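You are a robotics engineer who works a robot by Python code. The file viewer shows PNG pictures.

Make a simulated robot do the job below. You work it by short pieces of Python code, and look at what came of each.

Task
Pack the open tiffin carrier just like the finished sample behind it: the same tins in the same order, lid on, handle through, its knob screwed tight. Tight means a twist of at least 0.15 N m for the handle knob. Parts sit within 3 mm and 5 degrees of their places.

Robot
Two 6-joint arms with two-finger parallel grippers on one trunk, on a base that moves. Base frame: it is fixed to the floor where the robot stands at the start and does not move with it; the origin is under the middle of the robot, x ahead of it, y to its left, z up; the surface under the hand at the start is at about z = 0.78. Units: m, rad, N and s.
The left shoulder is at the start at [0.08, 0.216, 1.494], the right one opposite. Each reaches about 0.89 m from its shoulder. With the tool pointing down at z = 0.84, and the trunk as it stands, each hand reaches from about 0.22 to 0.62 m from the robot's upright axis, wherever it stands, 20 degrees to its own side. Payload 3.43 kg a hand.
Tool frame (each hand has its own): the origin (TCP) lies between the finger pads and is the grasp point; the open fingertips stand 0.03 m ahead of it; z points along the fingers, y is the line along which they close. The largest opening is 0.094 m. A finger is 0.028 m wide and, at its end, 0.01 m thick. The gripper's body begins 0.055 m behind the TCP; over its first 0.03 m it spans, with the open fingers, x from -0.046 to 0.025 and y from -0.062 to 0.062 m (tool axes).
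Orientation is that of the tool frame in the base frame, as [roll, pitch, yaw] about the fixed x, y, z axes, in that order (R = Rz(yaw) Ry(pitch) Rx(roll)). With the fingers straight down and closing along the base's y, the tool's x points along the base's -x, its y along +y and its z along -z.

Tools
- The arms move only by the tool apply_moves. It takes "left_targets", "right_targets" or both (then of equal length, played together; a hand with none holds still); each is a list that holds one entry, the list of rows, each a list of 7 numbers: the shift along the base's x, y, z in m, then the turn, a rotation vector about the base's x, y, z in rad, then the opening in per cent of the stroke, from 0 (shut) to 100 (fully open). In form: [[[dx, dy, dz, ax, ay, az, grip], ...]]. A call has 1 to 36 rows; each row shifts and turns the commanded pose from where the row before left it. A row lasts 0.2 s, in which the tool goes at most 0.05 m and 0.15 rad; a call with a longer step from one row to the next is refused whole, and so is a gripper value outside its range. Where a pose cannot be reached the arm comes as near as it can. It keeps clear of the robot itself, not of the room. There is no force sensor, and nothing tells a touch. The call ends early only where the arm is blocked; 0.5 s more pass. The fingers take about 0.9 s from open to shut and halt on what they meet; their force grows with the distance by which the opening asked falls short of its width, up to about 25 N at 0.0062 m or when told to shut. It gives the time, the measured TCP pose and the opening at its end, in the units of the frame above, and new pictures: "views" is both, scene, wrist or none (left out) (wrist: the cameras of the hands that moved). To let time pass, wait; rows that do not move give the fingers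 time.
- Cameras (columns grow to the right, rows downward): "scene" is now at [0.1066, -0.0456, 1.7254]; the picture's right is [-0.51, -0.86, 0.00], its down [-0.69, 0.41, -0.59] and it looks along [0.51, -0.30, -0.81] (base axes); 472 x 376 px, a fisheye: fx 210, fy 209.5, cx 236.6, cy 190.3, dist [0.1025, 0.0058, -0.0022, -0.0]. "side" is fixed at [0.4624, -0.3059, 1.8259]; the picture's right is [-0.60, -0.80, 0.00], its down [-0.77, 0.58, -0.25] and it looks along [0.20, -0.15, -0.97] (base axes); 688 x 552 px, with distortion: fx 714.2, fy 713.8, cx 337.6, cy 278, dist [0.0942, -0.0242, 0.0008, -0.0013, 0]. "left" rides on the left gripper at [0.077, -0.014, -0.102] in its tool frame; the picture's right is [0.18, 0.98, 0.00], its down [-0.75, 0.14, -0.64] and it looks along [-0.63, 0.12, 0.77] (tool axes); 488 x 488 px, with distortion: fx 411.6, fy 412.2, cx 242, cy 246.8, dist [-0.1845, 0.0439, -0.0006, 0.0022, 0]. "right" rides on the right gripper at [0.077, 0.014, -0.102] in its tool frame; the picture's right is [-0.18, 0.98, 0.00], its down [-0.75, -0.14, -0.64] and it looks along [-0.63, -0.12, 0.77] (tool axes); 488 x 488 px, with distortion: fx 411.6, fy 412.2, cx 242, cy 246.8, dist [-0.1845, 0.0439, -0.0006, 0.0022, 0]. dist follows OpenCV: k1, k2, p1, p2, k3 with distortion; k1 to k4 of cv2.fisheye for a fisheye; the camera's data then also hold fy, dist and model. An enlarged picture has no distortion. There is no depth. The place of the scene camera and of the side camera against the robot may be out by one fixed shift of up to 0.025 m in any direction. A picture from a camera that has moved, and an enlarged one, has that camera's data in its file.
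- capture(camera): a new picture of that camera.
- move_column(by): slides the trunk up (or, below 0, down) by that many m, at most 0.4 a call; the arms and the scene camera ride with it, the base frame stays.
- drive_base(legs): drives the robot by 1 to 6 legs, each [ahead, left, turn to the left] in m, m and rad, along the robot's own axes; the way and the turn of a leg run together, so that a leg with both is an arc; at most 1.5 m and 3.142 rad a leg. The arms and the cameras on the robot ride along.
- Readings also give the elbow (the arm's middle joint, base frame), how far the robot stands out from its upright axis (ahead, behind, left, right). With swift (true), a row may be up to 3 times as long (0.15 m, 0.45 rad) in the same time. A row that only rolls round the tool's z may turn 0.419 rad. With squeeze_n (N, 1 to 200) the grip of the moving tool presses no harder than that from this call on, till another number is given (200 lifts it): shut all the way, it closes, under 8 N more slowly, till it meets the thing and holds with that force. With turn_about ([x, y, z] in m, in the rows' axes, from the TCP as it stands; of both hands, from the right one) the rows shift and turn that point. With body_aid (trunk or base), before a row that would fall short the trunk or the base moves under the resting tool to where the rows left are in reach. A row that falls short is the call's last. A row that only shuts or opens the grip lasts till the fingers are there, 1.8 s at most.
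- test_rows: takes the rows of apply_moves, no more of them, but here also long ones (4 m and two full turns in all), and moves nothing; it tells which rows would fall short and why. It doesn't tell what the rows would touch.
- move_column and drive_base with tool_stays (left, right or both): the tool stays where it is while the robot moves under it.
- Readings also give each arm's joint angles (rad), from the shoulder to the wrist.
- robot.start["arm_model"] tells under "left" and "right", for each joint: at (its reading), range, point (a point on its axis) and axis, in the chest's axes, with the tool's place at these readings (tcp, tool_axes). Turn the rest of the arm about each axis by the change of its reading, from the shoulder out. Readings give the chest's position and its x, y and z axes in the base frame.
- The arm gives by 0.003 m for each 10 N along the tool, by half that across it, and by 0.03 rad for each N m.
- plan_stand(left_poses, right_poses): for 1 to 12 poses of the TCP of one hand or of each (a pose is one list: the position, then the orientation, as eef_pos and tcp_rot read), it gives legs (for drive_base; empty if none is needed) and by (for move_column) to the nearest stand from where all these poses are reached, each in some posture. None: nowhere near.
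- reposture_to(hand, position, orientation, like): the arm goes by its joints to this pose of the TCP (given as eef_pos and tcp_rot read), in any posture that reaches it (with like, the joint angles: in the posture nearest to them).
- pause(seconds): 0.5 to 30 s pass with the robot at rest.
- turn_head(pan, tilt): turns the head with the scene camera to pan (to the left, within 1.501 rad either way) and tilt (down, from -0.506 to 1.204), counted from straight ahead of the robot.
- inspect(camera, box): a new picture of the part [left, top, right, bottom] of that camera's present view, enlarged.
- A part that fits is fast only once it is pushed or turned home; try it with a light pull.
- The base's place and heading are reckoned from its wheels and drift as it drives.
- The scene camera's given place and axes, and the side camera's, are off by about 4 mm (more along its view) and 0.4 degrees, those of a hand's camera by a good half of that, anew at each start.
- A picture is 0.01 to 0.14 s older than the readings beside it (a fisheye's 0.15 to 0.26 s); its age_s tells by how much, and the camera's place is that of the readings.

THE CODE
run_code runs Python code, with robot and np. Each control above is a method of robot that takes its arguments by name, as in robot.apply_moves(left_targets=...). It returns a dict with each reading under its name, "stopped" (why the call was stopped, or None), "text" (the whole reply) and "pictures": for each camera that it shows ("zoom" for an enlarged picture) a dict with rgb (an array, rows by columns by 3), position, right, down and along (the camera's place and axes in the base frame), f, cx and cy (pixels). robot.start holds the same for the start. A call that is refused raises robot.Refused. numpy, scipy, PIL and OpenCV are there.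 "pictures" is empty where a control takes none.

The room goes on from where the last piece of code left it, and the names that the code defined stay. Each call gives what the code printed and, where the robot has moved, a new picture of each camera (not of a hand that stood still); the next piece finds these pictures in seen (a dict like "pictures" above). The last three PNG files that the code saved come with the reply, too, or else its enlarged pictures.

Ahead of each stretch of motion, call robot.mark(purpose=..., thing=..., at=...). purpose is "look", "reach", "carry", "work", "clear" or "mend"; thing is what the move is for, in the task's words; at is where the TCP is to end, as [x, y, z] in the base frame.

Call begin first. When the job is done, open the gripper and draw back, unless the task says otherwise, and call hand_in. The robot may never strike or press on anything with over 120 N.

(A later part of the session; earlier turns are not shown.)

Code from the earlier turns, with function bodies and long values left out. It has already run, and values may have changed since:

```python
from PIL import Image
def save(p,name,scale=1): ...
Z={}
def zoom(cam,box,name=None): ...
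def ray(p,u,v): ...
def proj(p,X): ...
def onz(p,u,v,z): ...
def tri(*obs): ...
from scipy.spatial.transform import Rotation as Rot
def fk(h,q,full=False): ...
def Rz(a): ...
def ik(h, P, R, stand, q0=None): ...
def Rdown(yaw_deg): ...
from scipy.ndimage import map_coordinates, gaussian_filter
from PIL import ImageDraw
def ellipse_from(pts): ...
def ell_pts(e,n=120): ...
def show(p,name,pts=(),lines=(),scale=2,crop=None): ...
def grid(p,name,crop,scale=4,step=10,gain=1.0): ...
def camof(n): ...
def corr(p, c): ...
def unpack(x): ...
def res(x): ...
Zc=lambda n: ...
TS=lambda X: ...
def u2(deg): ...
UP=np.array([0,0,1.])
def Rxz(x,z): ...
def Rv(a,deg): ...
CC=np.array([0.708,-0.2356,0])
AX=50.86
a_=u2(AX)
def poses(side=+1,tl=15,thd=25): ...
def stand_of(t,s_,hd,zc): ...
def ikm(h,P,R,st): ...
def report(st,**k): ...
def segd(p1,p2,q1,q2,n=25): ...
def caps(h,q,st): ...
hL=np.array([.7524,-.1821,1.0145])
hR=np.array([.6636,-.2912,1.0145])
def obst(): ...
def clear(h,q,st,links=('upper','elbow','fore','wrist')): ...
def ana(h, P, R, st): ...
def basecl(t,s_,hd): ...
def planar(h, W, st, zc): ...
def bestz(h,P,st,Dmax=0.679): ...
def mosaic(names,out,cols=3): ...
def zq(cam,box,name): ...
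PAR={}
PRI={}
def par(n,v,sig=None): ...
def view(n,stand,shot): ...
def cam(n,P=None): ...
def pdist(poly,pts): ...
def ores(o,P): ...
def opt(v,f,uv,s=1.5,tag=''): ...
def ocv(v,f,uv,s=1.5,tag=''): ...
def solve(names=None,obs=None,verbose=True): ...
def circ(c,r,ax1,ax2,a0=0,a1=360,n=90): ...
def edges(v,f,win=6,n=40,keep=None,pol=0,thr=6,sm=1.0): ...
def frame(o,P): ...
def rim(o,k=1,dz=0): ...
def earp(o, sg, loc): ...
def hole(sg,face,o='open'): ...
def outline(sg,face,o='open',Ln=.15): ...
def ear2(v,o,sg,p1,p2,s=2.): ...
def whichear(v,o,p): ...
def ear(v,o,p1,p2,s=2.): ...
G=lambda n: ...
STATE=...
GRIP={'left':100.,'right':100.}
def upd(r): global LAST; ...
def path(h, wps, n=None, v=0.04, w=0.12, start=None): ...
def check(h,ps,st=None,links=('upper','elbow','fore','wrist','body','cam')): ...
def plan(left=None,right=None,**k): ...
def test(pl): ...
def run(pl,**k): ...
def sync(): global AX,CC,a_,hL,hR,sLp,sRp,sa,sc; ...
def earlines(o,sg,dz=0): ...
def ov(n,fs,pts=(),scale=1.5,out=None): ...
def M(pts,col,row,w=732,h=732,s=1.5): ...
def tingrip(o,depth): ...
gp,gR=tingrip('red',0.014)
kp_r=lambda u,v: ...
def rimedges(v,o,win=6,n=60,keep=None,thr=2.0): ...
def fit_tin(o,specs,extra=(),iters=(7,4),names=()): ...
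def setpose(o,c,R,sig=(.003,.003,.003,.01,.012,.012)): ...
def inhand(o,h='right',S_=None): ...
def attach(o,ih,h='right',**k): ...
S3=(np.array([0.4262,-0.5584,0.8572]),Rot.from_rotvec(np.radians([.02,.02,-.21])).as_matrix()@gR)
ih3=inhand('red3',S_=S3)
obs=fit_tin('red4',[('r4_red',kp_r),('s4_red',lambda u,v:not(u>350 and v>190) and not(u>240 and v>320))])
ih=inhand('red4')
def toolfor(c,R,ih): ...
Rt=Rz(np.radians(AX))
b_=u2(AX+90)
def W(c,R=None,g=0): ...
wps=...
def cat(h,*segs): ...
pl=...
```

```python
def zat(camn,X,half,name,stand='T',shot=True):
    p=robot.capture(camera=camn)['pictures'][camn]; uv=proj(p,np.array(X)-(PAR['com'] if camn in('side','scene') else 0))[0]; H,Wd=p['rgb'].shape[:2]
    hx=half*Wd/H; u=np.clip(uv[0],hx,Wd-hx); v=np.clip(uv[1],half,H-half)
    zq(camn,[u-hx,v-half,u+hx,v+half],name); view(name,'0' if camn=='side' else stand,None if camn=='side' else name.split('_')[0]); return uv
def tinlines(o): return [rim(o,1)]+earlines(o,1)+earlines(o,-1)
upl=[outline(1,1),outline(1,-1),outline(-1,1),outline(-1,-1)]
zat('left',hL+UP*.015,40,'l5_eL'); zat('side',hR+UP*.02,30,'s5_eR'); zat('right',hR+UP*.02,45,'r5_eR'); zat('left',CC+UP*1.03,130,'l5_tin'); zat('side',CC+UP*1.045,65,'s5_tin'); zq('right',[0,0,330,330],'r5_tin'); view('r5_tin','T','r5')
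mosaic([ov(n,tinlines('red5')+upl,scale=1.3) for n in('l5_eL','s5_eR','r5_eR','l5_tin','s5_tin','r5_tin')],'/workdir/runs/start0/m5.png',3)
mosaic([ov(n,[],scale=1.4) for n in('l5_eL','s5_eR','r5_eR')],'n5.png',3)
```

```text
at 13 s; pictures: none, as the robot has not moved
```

View /workdir/runs/start0/m5.png

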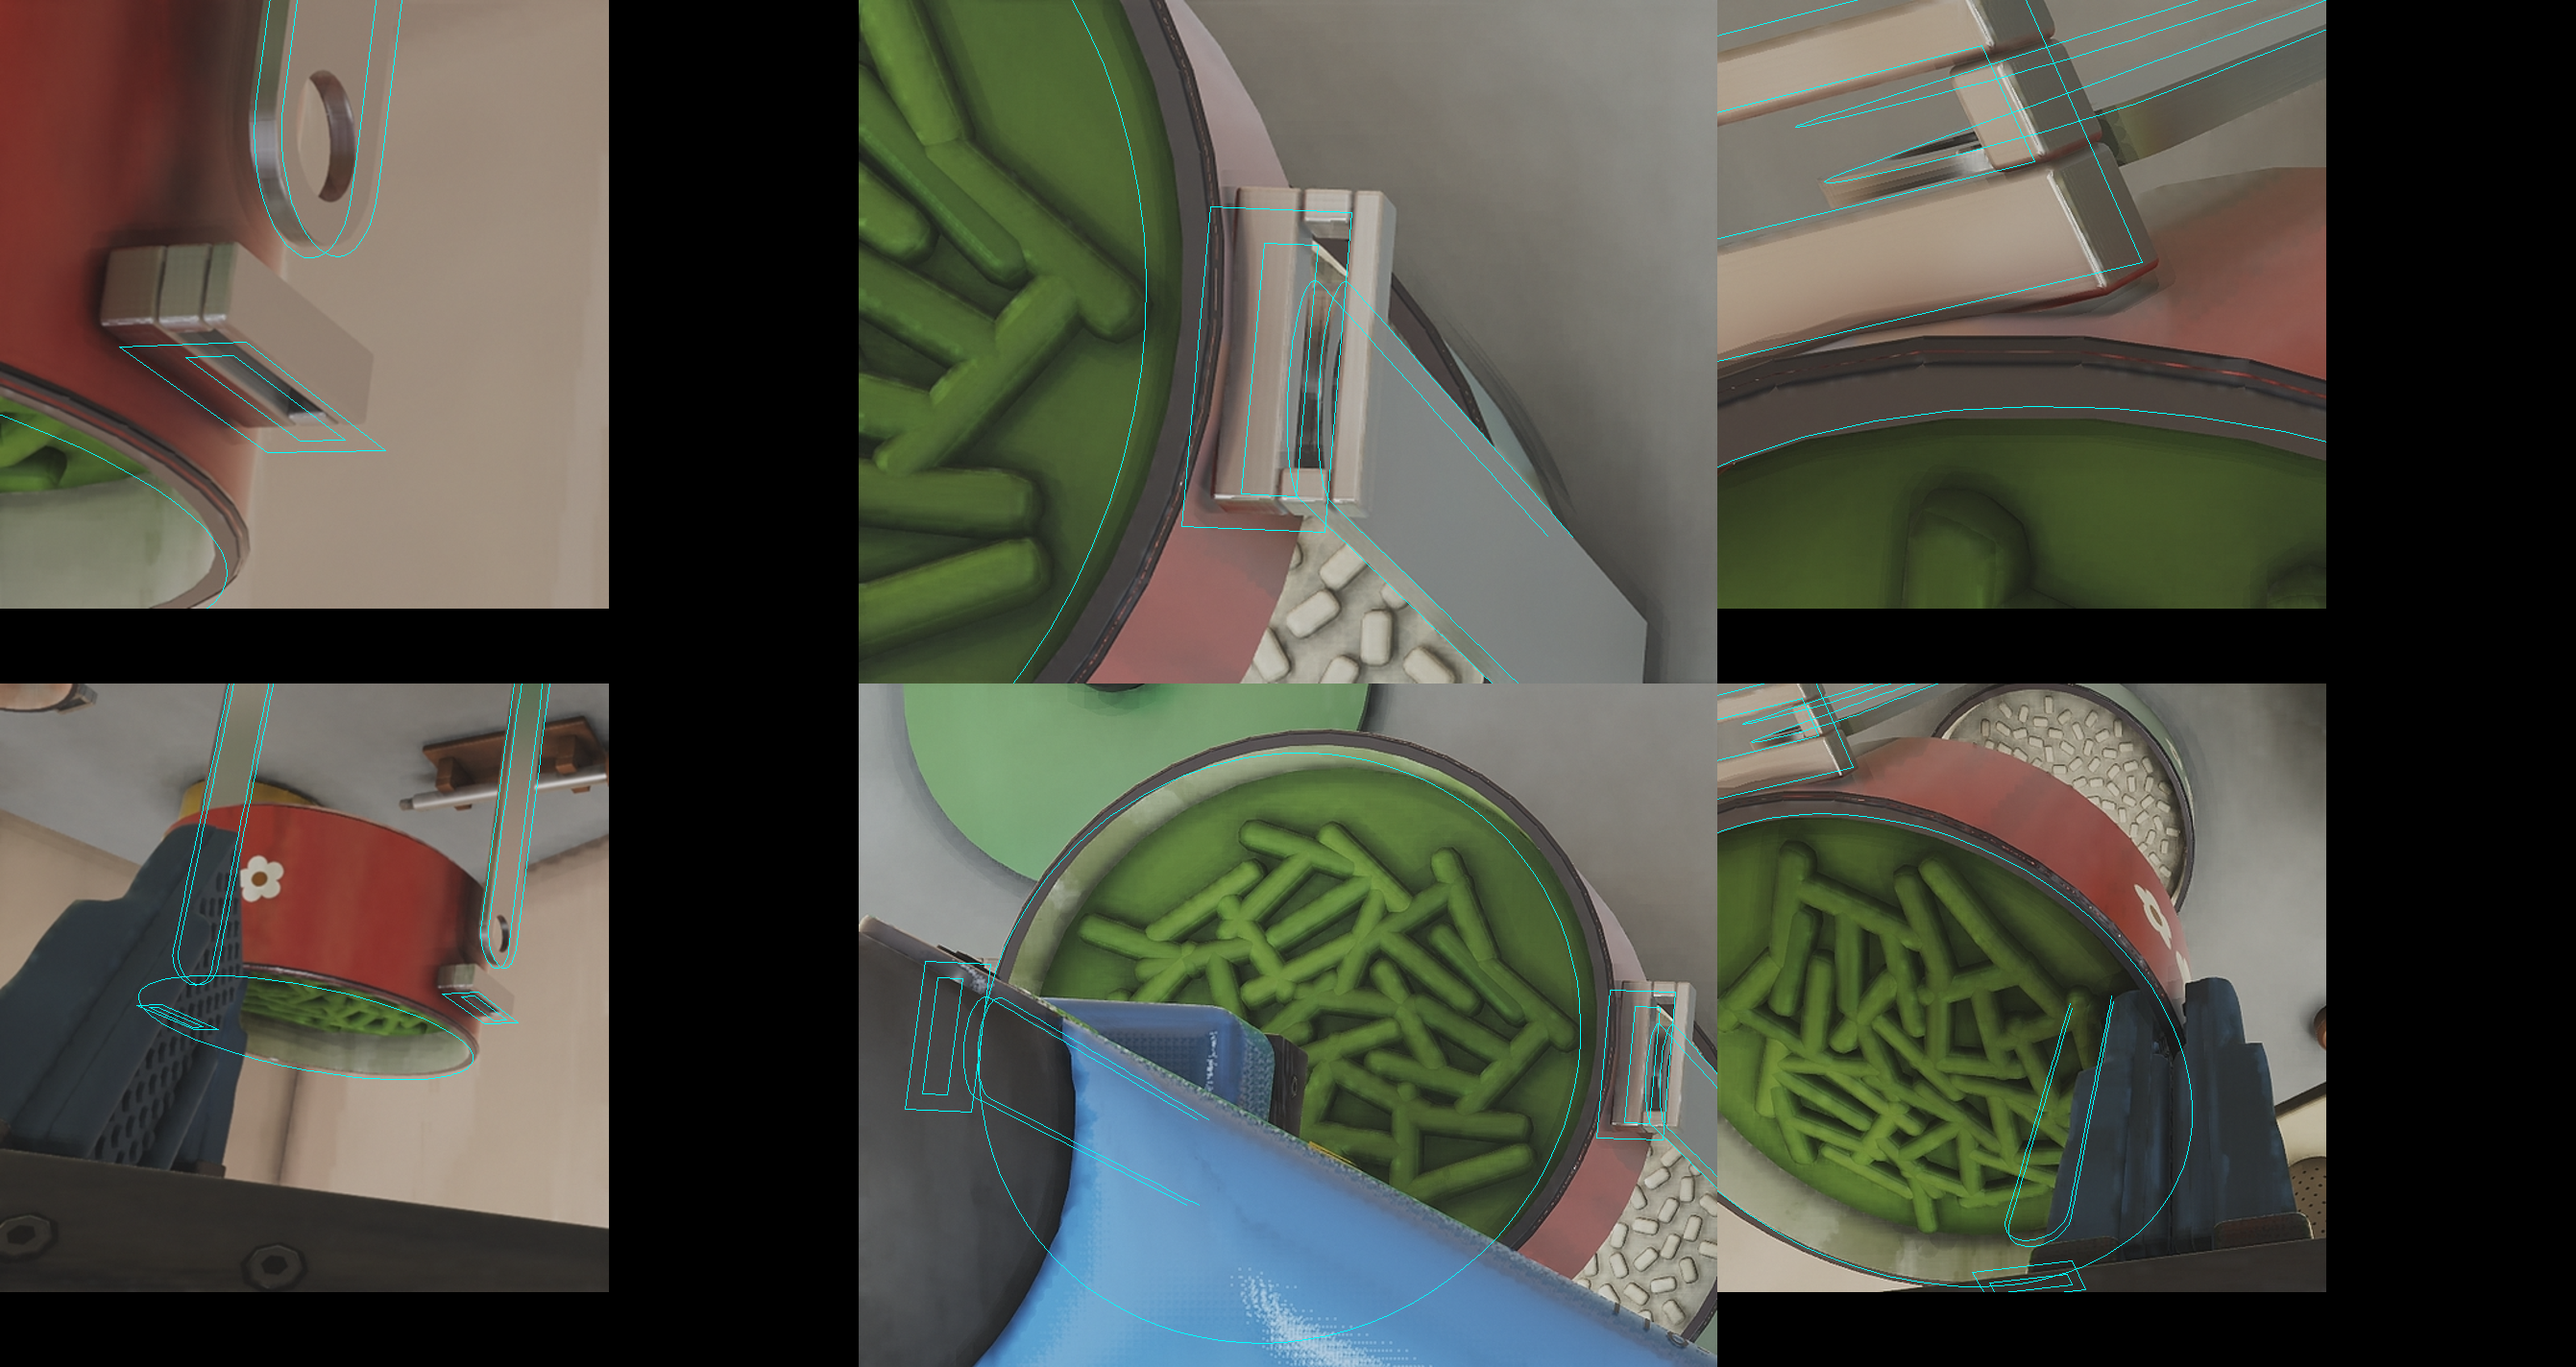

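View /workdir/runs/start0/n5.png

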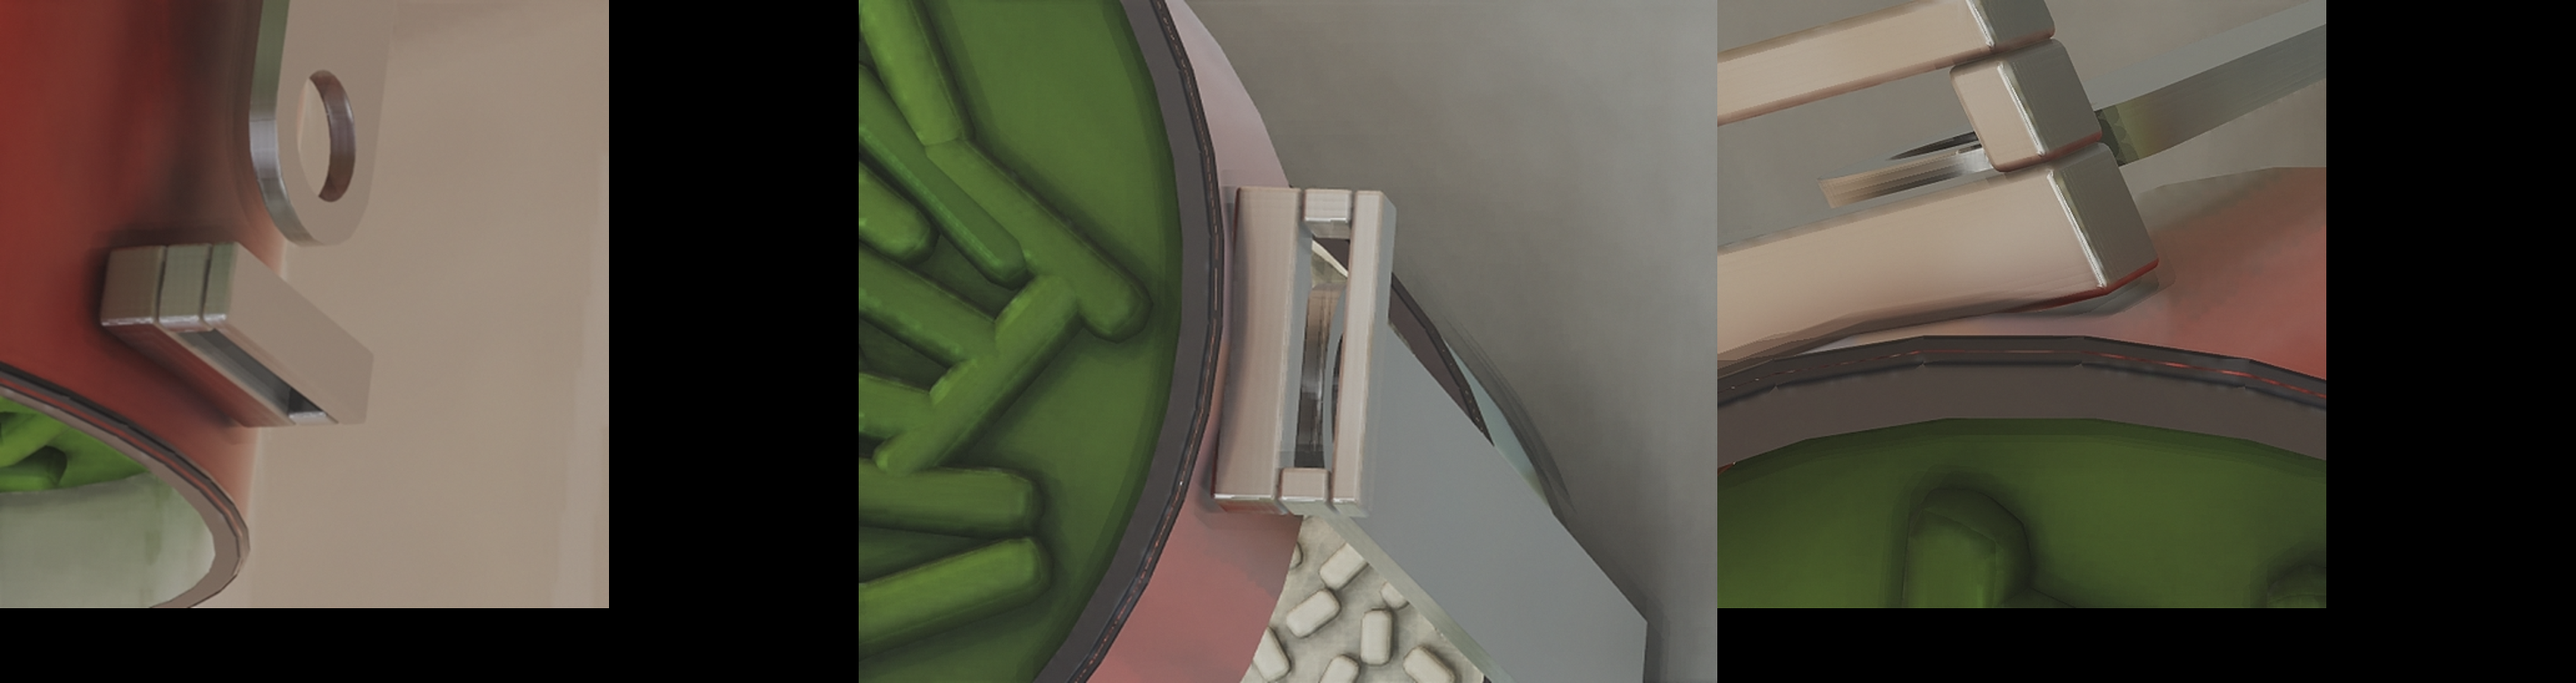

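```python
def big(n,s=2,gain=1.25,fs=(),out=None):
    p=Z[n]; a=np.clip((p['rgb'].astype(float)-110)*gain+125,0,255).astype(np.uint8)
    im=Image.fromarray(a); im=im.resize((int(im.width*s),int(im.height*s)),Image.BICUBIC); d=ImageDraw.Draw(im)
    for f in fs: d.line([((q[0]+.5)*s-.5,(q[1]+.5)*s-.5) for q in proj(cam(n),f(PAR))],fill=(0,255,255),width=1)
    im.save(out or 'v_'+n+'.png')
for n in('l5_eL','s5_eR','r5_eR'): big(n)
```

```text
at 13 s; pictures: v_l5_eL.png, v_s5_eR.png, v_r5_eR.png
```

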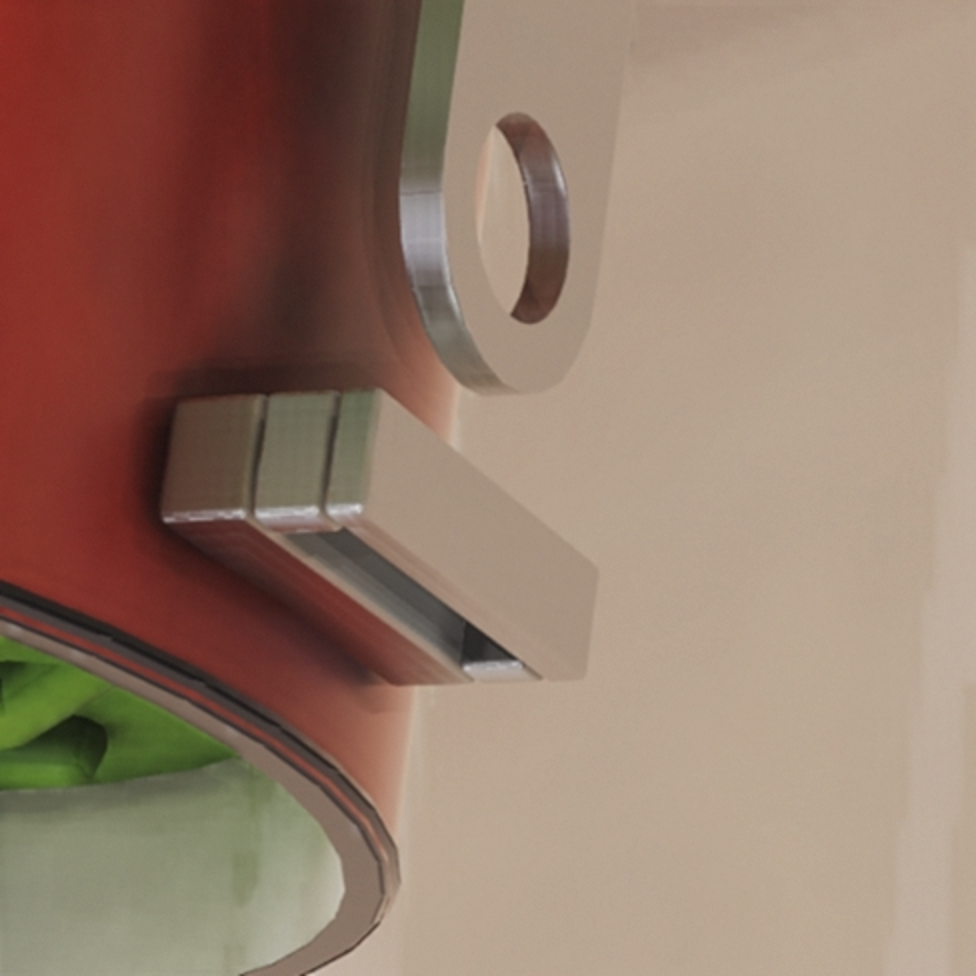

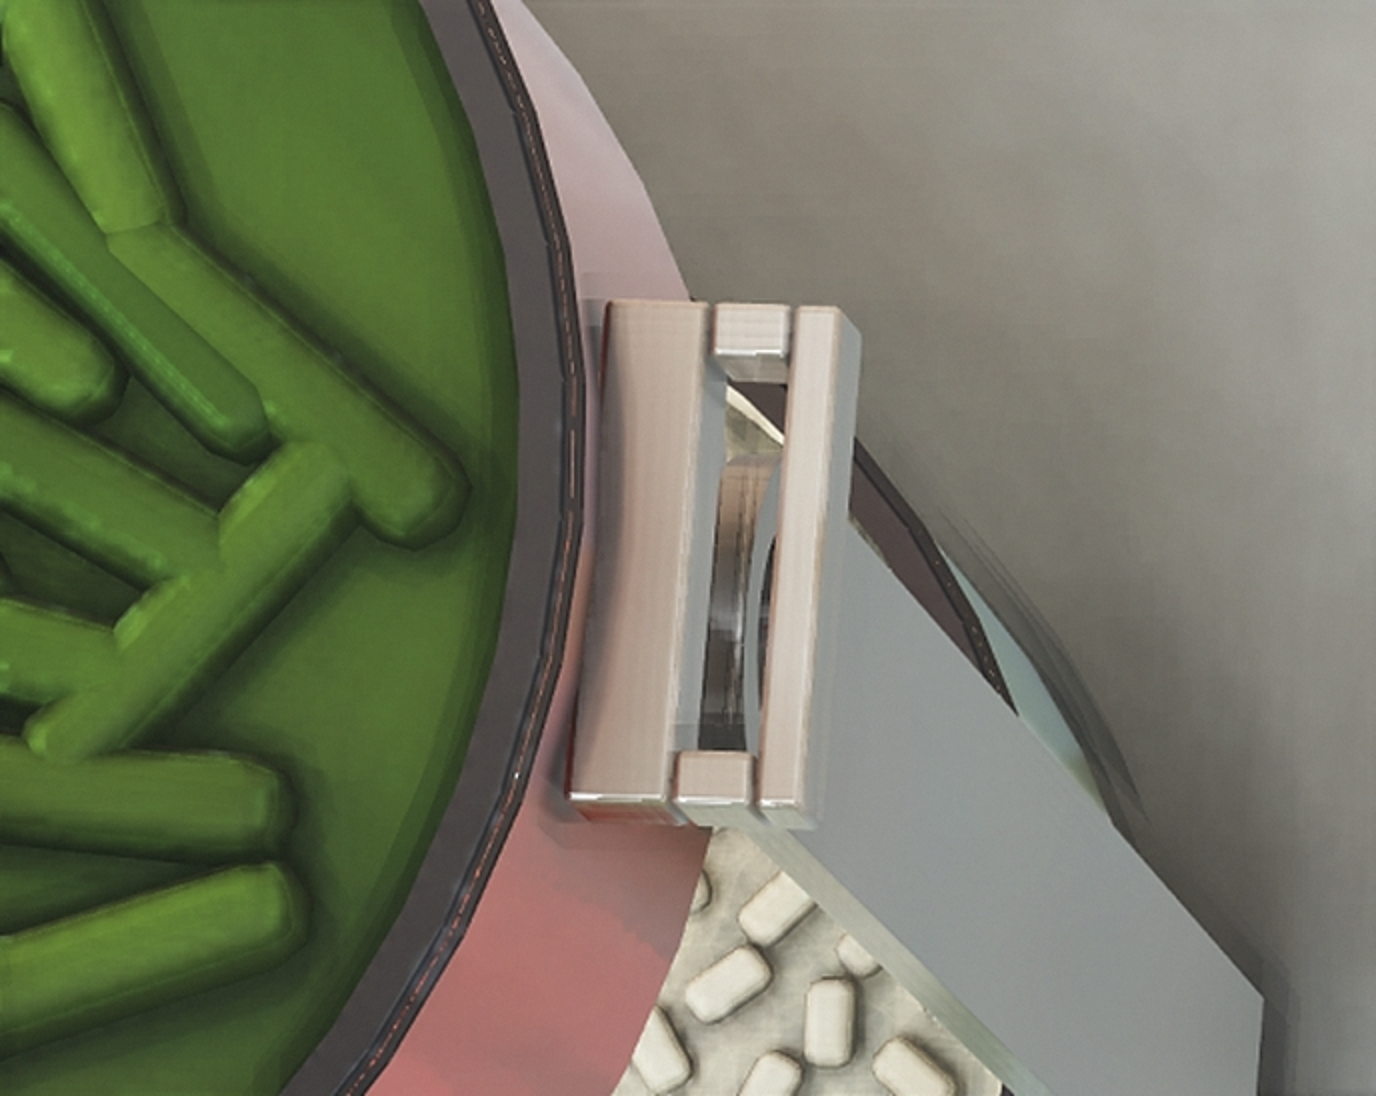

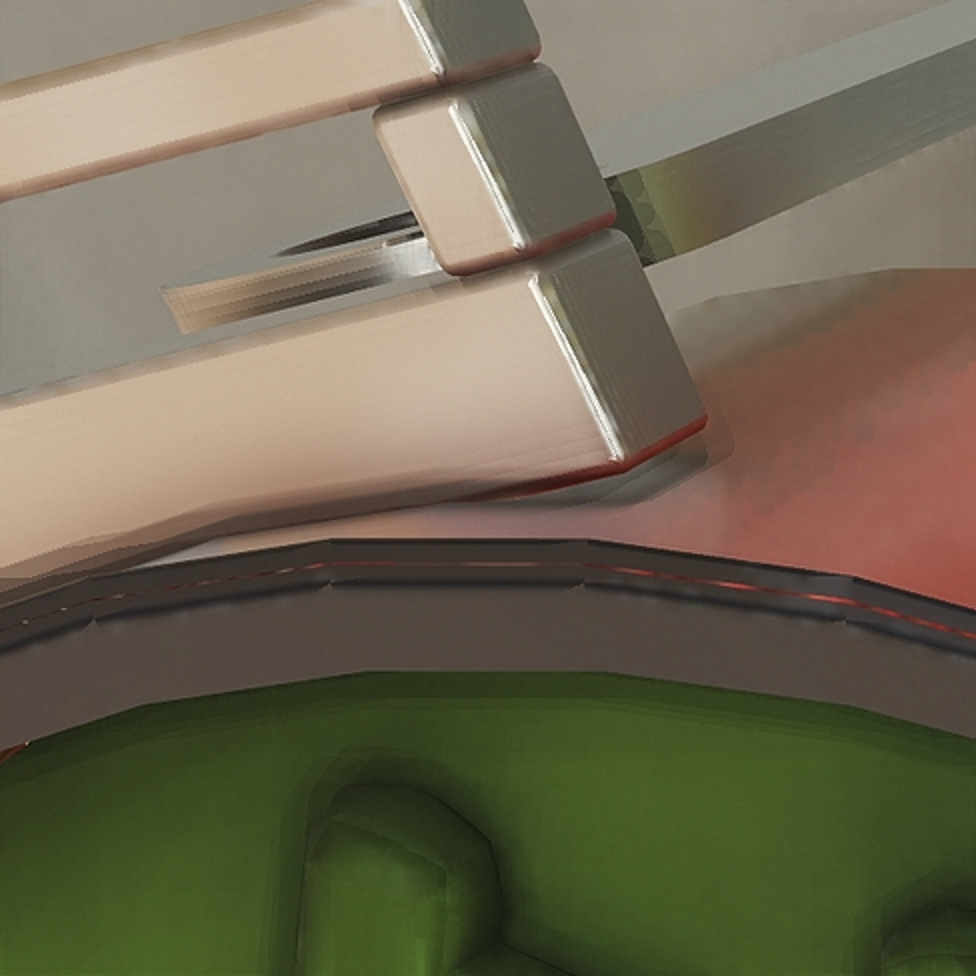

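```python
def B(pts,s=2): return (np.array(pts,float)+.5)/s-.5
par('ear',[.0155,.0026,.0056,.0075,.0122],[.0005,.0004,.0004,.002,.0005])
def earq(o,sg,loc):
    # loc: (radial key: 'i','o','O'; tangential +-1 (end) or +-.5 (slot end); bottom 0/1)
    def f(P):
        e=P['ear']; L=[({'i':-e[1],'o':e[1],'O':e[2]}[a],(e[0] if abs(t)==1 else e[4])*np.sign(t),e[3]*b) for a,t,b in loc]
        return earp(o,sg,L)(P)
    return f
def PT(v,f,uv,s=1.5,tag=''): return dict(k='pt',v=v,f=f,uv=np.atleast_2d(np.array(uv,float)),s=s,tag=tag)
def CV(v,f,uv,s=1.5,tag=''): return dict(k='cv',v=v,f=f,uv=np.atleast_2d(np.array(uv,float)),s=s,tag=tag)
LE=[('i',1,0),('o',1,0),('O',1,0),('i',1,1),('o',1,1),('O',1,1),('i',-1,0),('o',-1,0),('O',-1,0),('O',-1,1)]
SE=[('i',1,0),('o',1,0),('O',1,0),('i',-1,0),('o',-1,0),('O',-1,0),('O',-1,1),('O',1,1)]
RE=[('o',-1,0),('i',-1,0),('o',-1,1),('i',-1,1),('o',-.5,0),('i',-.5,0)]
o5=[PT('l5_eL',earq('red5',1,LE),B([(249,519),(323,516),(364,512),(266,393),(338,390),(381,388),(474,682),(543,679),(587,679),(600,568)]),1.5,'ear'),
CV('l5_eL',hole(1,1),B([(520,111),(571,222),(529,324),(475,210),(555,152),(560,285)]),1,'hole'),
CV('l5_eL',outline(1,1),B([(462,5),(442,190),(530,393),(590,320)]),1.5,'o'),CV('l5_eL',outline(1,-1),B([(420,5),(400,200),(435,350)]),1.5,'i'),
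PT('s5_eR',earq('red5',-1,SE),B([(712,302),(792,305),(841,306),(670,801),(754,804),(804,806),(818,828),(862,333)]),1.5,'ear'),
CV('s5_eR',outline(-1,1,Ln=.2),B([(850,520),(1120,830),(1262,995),(800,858),(1050,1092),(757,540),(746,680)]),1.5,'o'),CV('s5_eR',outline(-1,-1,Ln=.2),B([(745,830),(1000,1075),(720,490)]),1.5,'i'),
PT('r5_eR',earq('red5',-1,RE),B([(447,88),(527,262),(543,60),(618,226),(372,108),(448,277)]),3,'ear'),
CV('r5_eR',outline(-1,1),B([(163,288),(260,268),(650,165),(975,38),(600,128),(940,0)]),3,'o'),CV('r5_eR',outline(-1,-1),B([(185,334),(300,300),(660,263),(975,130)]),3,'i')]
par('shot_r5',np.zeros(6),[.003]*3+[.005]*3); par('shot_l5',np.zeros(6),[.001]*3+[.002]*3)
PRI['red5']=(PRI['red5'][0],np.array([.005]*3+[.02,.015,.015]))
solve(['red5','shot_r5','shot_l5','ear'],o5)
kp_s=lambda u,v:(v<235 and u>130) or (u>520 and v<400)
obs=fit_tin('red5',[('r5_tin',kp_r),('s5_tin',kp_s)],extra=o5,names=['shot_r5','shot_l5','ear'],iters=(6,4))
def gap(o):
    a=u2(np.degrees(PAR['open'][2])); b=np.cross(UP,a); out=[]
    for sg in(1,-1):
        X=earp(o,sg,[(0,0,PAR['ear'][3])])(PAR)[0]; T=np.array([*PAR['open'][:2],PAR['up'][0]+PAR['up'][3]])+sg*a*PAR['up'][1]
        print('ear',sg,'off along a %.2f, along b %.2f, above top %.2f mm'%tuple(1e3*np.array([(X-T)@a,(X-T)@b,(X-T)[2]]))); out.append(X-T)
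    return out
gap('red5'); print(PAR['shot_r5'],PAR['shot_l5'],PAR['ear'])
for n in('l5_eL','s5_eR','r5_eR'): big(n,1.5,fs=tinlines('red5')+upl)
```

```text
cost 54.6 n 104
  red5 [ 0.713  -0.2399  1.0448  0.8933  0.0105 -0.0081] +- [0.0001 0.0001 0.0003 0.0023 0.0053 0.0047]
  shot_r5 [-0.0036 -0.0023  0.0011  0.0018 -0.      0.0133] +- [0.0011 0.0009 0.0023 0.0033 0.0043 0.0068]
  shot_l5 [ 0.0002  0.0003  0.0008 -0.001  -0.0002  0.0016] +- [0.0006 0.0009 0.0007 0.0019 0.0019 0.0019]
  ear [0.0152 0.0025 0.0054 0.0077 0.0124] +- [0.0001 0.0001 0.0001 0.0001 0.0002]
l5_eL:ear 1.0 | l5_eL:hole 0.6 | l5_eL:o 0.4 | l5_eL:i 0.8 | s5_eR:ear 0.7 | s5_eR:o 6.9 | s5_eR:i 3.9 | r5_eR:ear 1.1 | r5_eR:o 1.5 | r5_eR:i 9.9
red5 [ 0.7129 -0.2399  1.0452] yaw,tilt [51.0298  0.1002 -0.3959] [0.6, 0.3, 0.9, 0.6, 0.3, 0.8, 0.8, 6.9, 3.9, 1.3, 2.3, 13.0]
ear 1 off along a -2.91, along b 0.74, above top 6.99 mm
ear -1 off along a -3.39, along b -0.12, above top 6.16 mm
[-0.0022 -0.0033  0.0005  0.0086  0.0028  0.0037] [ 0.0003  0.0003  0.0006 -0.0013 -0.0005  0.0011] [0.0152 0.0025 0.0054 0.0077 0.0124]
at 13 s; pictures: v_l5_eL.png, v_s5_eR.png, v_r5_eR.png
```

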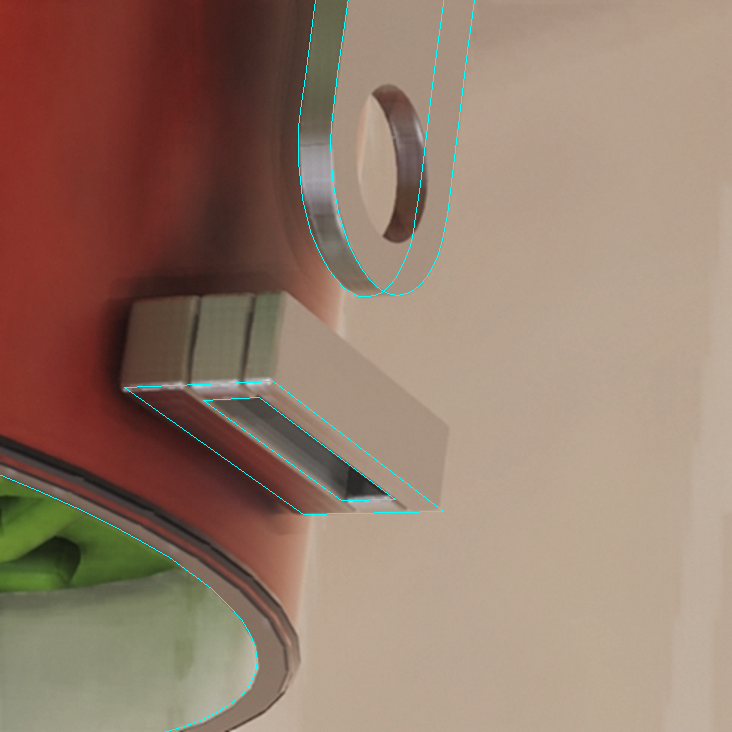

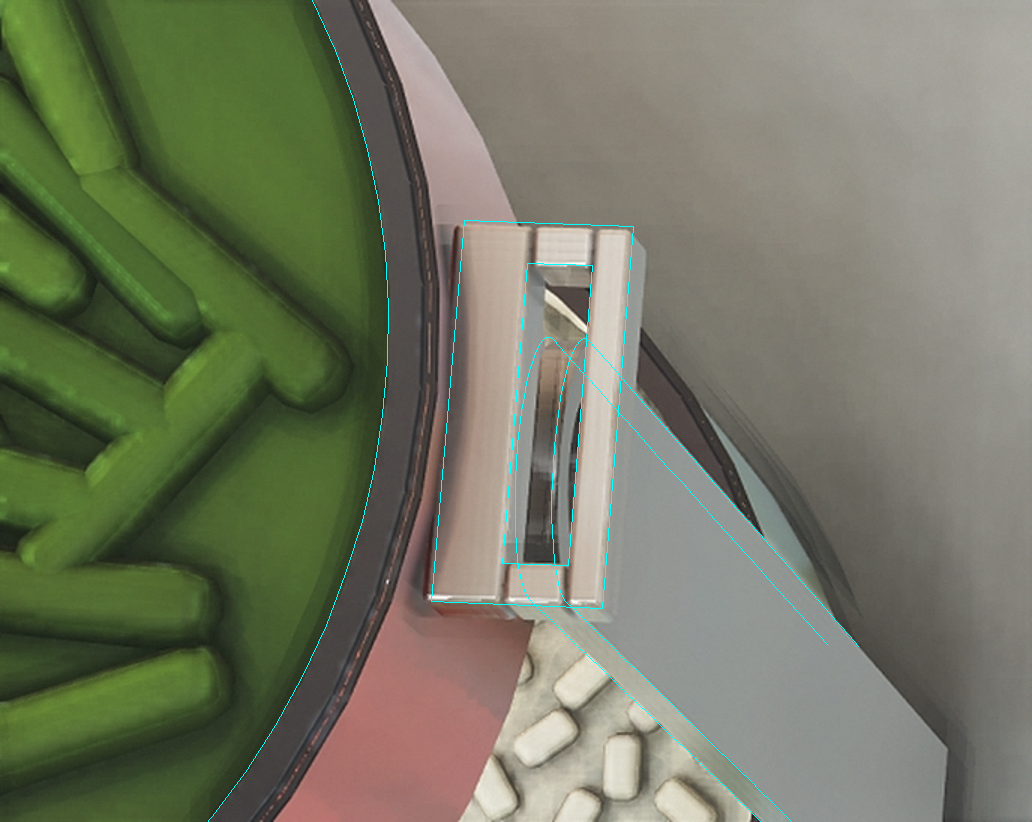

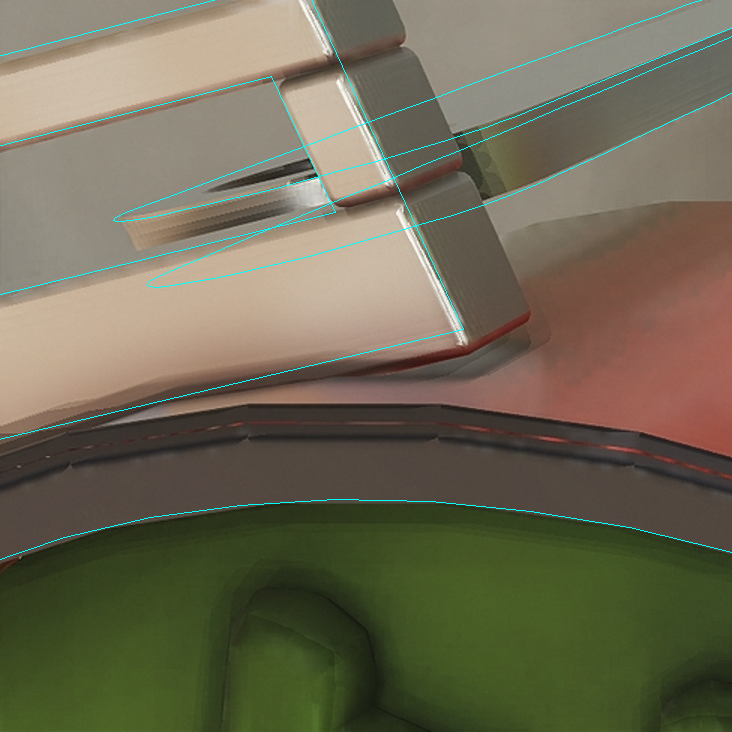

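```python
def rigid(h,c,dp,drot):
    # move the held thing: shift its point c by dp and turn it about c
    p,Rm=STATE[h]; D=Rot.from_rotvec(drot).as_matrix(); return np.array(c)+dp+D@(p-c),D@Rm
c5,R5=frame('red5',PAR); ih=inhand('red5')
p,Rm=rigid('right',c5,a_*.00315-b_*.0003-UP*.004,np.radians([0,.25,-.3]))
r=run({'right':path('right',[(p,Rm,0)],n=2)},views='none')
attach('red6',ih)
zat('left',hL+UP*.015,40,'l6_eL'); zat('side',hR+UP*.02,30,'s6_eR'); zat('right',hR+UP*.02,45,'r6_eR')
PAR['shot_l6']=PAR['shot_l5'].copy(); PAR['shot_r6']=PAR['shot_r5'].copy()
gap('red6')
for n in('l6_eL','s6_eR','r6_eR'): big(n,2,fs=earlines('red6',1)+earlines('red6',-1))
```

```text
right at [ 0.6678 -0.1954  1.0593] err mm [ 0.4  0.1 -0.8] rot deg [-0.09 -0.18  0.3 ] w 0.0051 q [-0.464  0.565  0.     1.302 -0.019 -1.859 -0.414]
t 13.5 stopped None chest [0.1022, -0.2209, 1.4929]
ear 1 off along a 0.87, along b 0.14, above top 2.24 mm
ear -1 off along a 0.38, along b -0.71, above top 1.71 mm
at 14 s; pictures: scene, right, side, v_l6_eL.png, v_s6_eR.png, v_r6_eR.png
```

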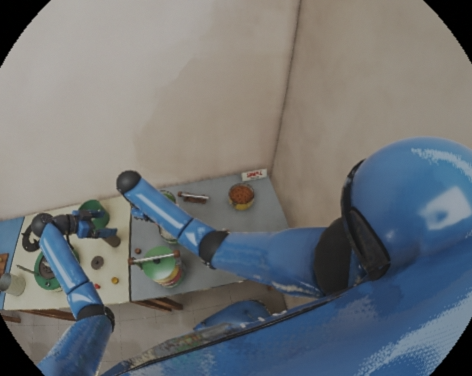

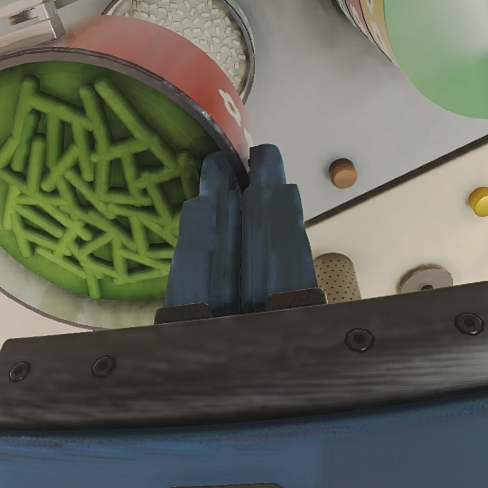

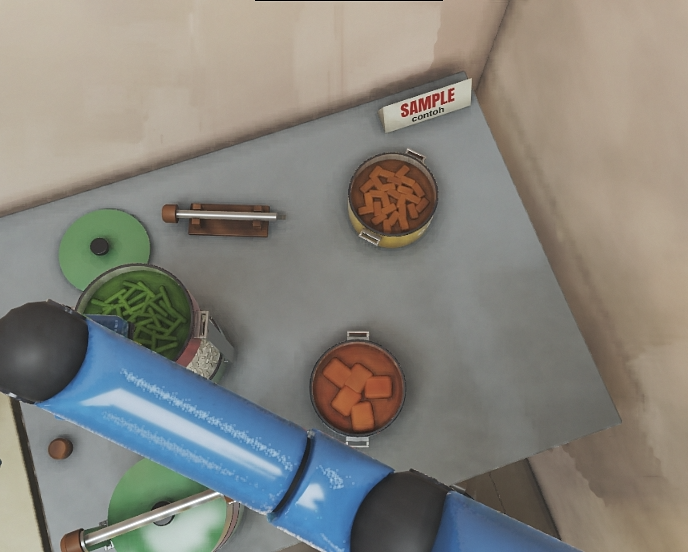

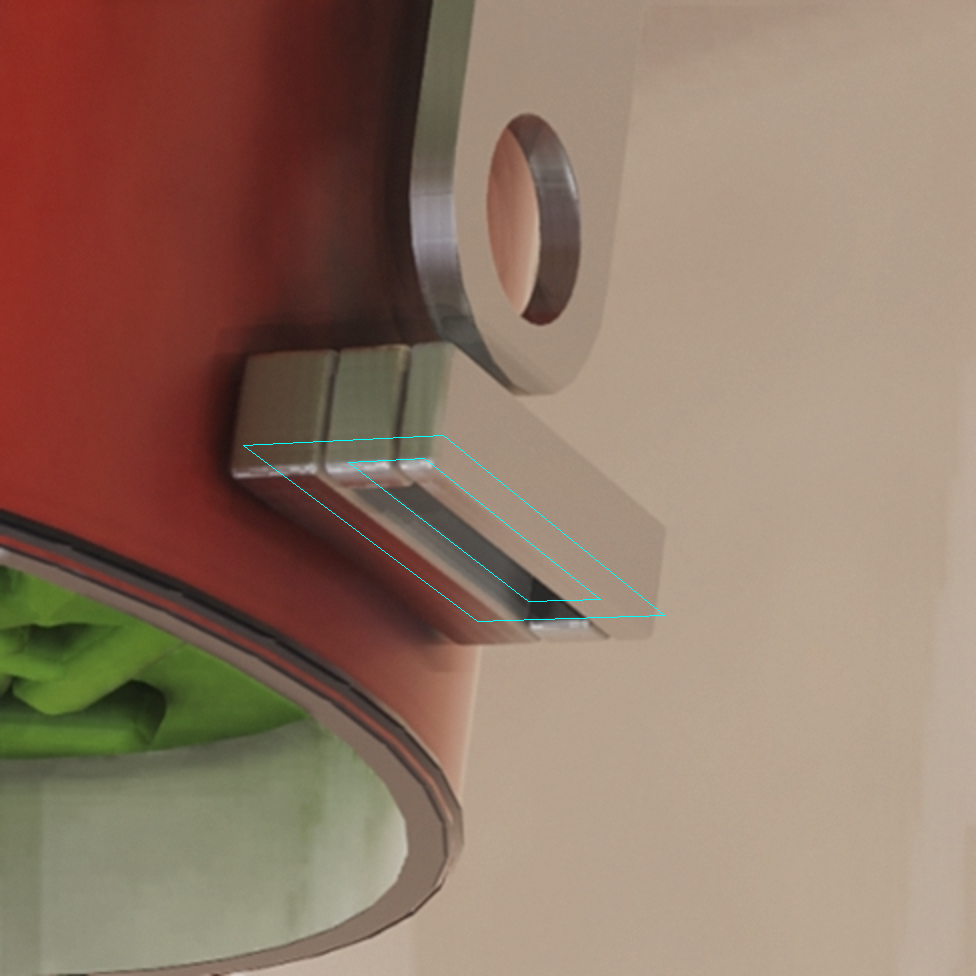

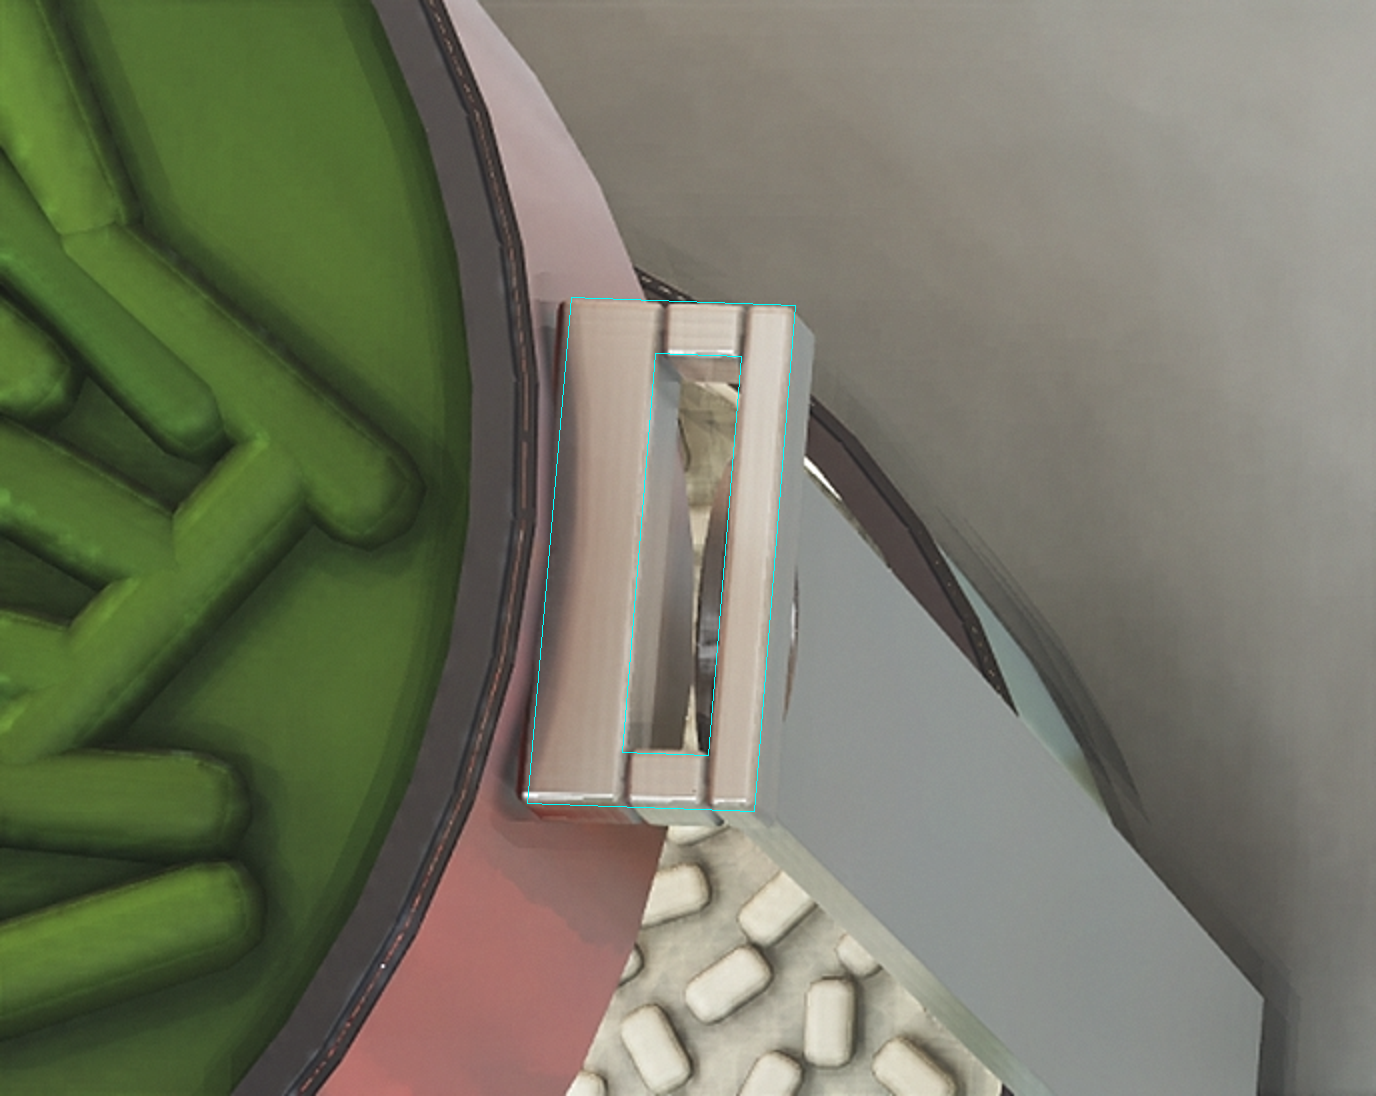

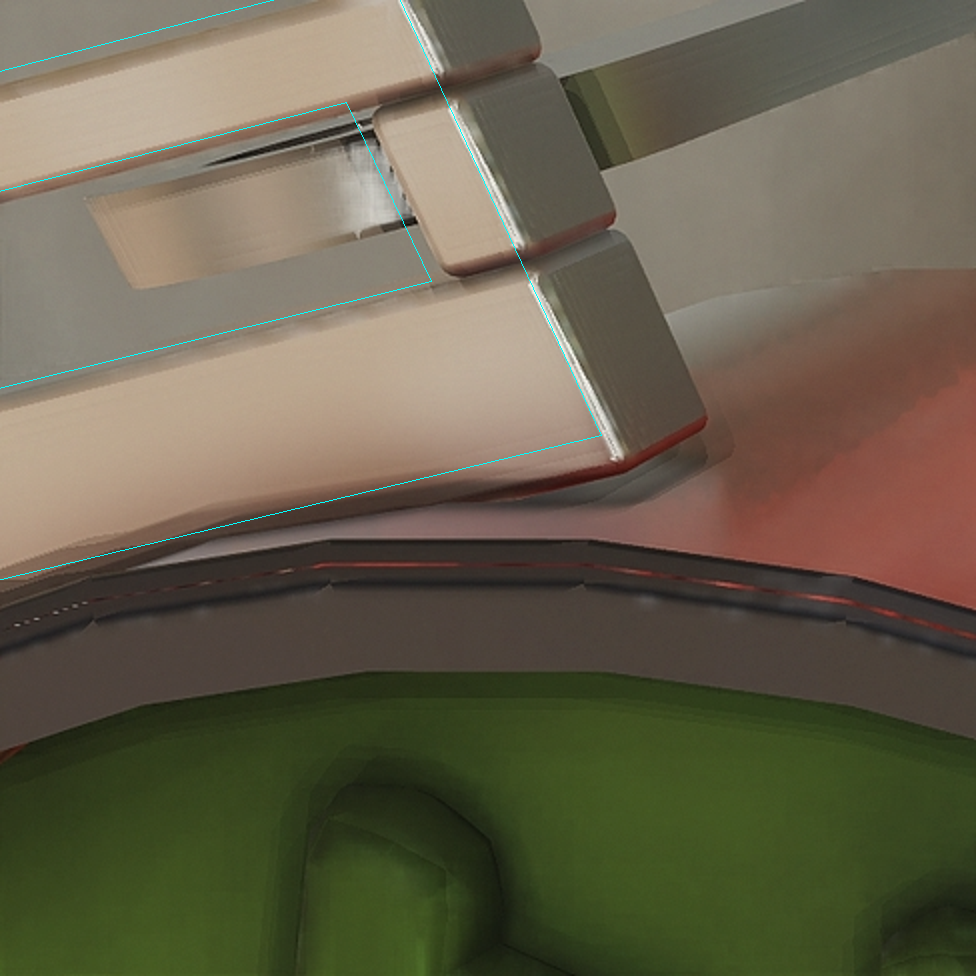

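```python
def fit_thread(k,o,le,lh,lo,li,se,re=None,ro=None,ri=None):
    ob=[PT('l%d_eL'%k,earq(o,1,LE),B(le),1.5,'ear'),CV('l%d_eL'%k,hole(1,1),B(lh),1,'hole'),CV('l%d_eL'%k,outline(1,1),B(lo),1.5,'o'),CV('l%d_eL'%k,outline(1,-1),B(li),1.5,'i'),PT('s%d_eR'%k,earq(o,-1,SE),B(se),1.5,'ear')]
    names=[o,'shot_l%d'%k]; par('shot_l%d'%k,np.zeros(6),[.001]*3+[.002]*3)
    if re:
        ob+=[PT('r%d_eR'%k,earq(o,-1,RE),B(re),3,'ear'),CV('r%d_eR'%k,outline(-1,1),B(ro),3,'o'),CV('r%d_eR'%k,outline(-1,-1),B(ri),3,'i')]
        names.append('shot_r%d'%k); par('shot_r%d'%k,np.zeros(6),[.003]*3+[.005]*3)
    solve(names,ob); print(np.degrees(PAR[o][3:])); return gap(o)
re_=[(447,88),(527,262),(543,60),(618,226),(372,108),(448,277)]
g=fit_thread(6,'red6',[(321,473),(398,471),(438,467),(338,348),(411,344),(453,341),(540,642),(610,638),(655,637),(667,524)],[(530,113),(581,223),(540,326),(486,212)],[(474,5),(454,192),(540,395),(600,322)],[(431,5),(411,200)],
 [(666,302),(746,305),(796,306),(625,801),(708,804),(758,806),(772,826),(816,335)],re_,[(86,199),(200,172),(580,70)],[(133,289),(280,258),(630,160),(975,33)])
```

```text
cost 13.9 n 83
  red6 [ 0.7155 -0.2376  1.0418  0.8916  0.008  -0.0073] +- [0.0001 0.0001 0.0003 0.0022 0.0049 0.0044]
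  shot_l6 [ 0.0001  0.0001  0.0008 -0.0009 -0.0004  0.0014] +- [0.0006 0.0008 0.0007 0.0019 0.0019 0.0018]
  shot_r6 [-0.0026 -0.003   0.0008  0.0031 -0.0018  0.0003] +- [0.0011 0.0009 0.002  0.0041 0.0046 0.004 ]
l6_eL:ear 1.1 | l6_eL:hole 0.3 | l6_eL:o 0.5 | l6_eL:i 0.8 | s6_eR:ear 1.0 | r6_eR:ear 1.2 | r6_eR:o 2.8 | r6_eR:i 2.6
[51.0858  0.4595 -0.4179]
ear 1 off along a 0.59, along b 0.32, above top 3.93 mm
ear -1 off along a 0.11, along b -0.67, above top 2.36 mm
at 14 s; pictures: none, as the robot has not moved
```

```python
ih=inhand('red6')
p,Rm=STATE['right']
r=run({'right':path('right',[(p-a_*.0003+b_*.0002-UP*.018,Rm,0)],n=4)},views='none')
attach('red7',ih); gap('red7')
zat('left',hL+UP*.0,50,'l7_eL'); zat('side',hR+UP*.0,35,'s7_eR')
for n in('l7_eL','s7_eR'): big(n,1.3,fs=earlines('red7',1)+earlines('red7',-1)+upl)
```

```text
right at [ 0.6693 -0.195   1.0488] err mm [1.8 0.5 7.5] rot deg [-0.8  -1.05 -0.12] w 0.006 q [-0.473  0.56   0.     1.272 -0.042 -1.815 -0.408]
t 14.8 stopped None chest [0.1017, -0.2207, 1.4935]
ear 1 off along a 1.75, along b -1.48, above top -5.05 mm
ear -1 off along a 1.27, along b -2.22, above top -6.72 mm
at 15 s; pictures: scene, right, side, v_l7_eL.png, v_s7_eR.png
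```

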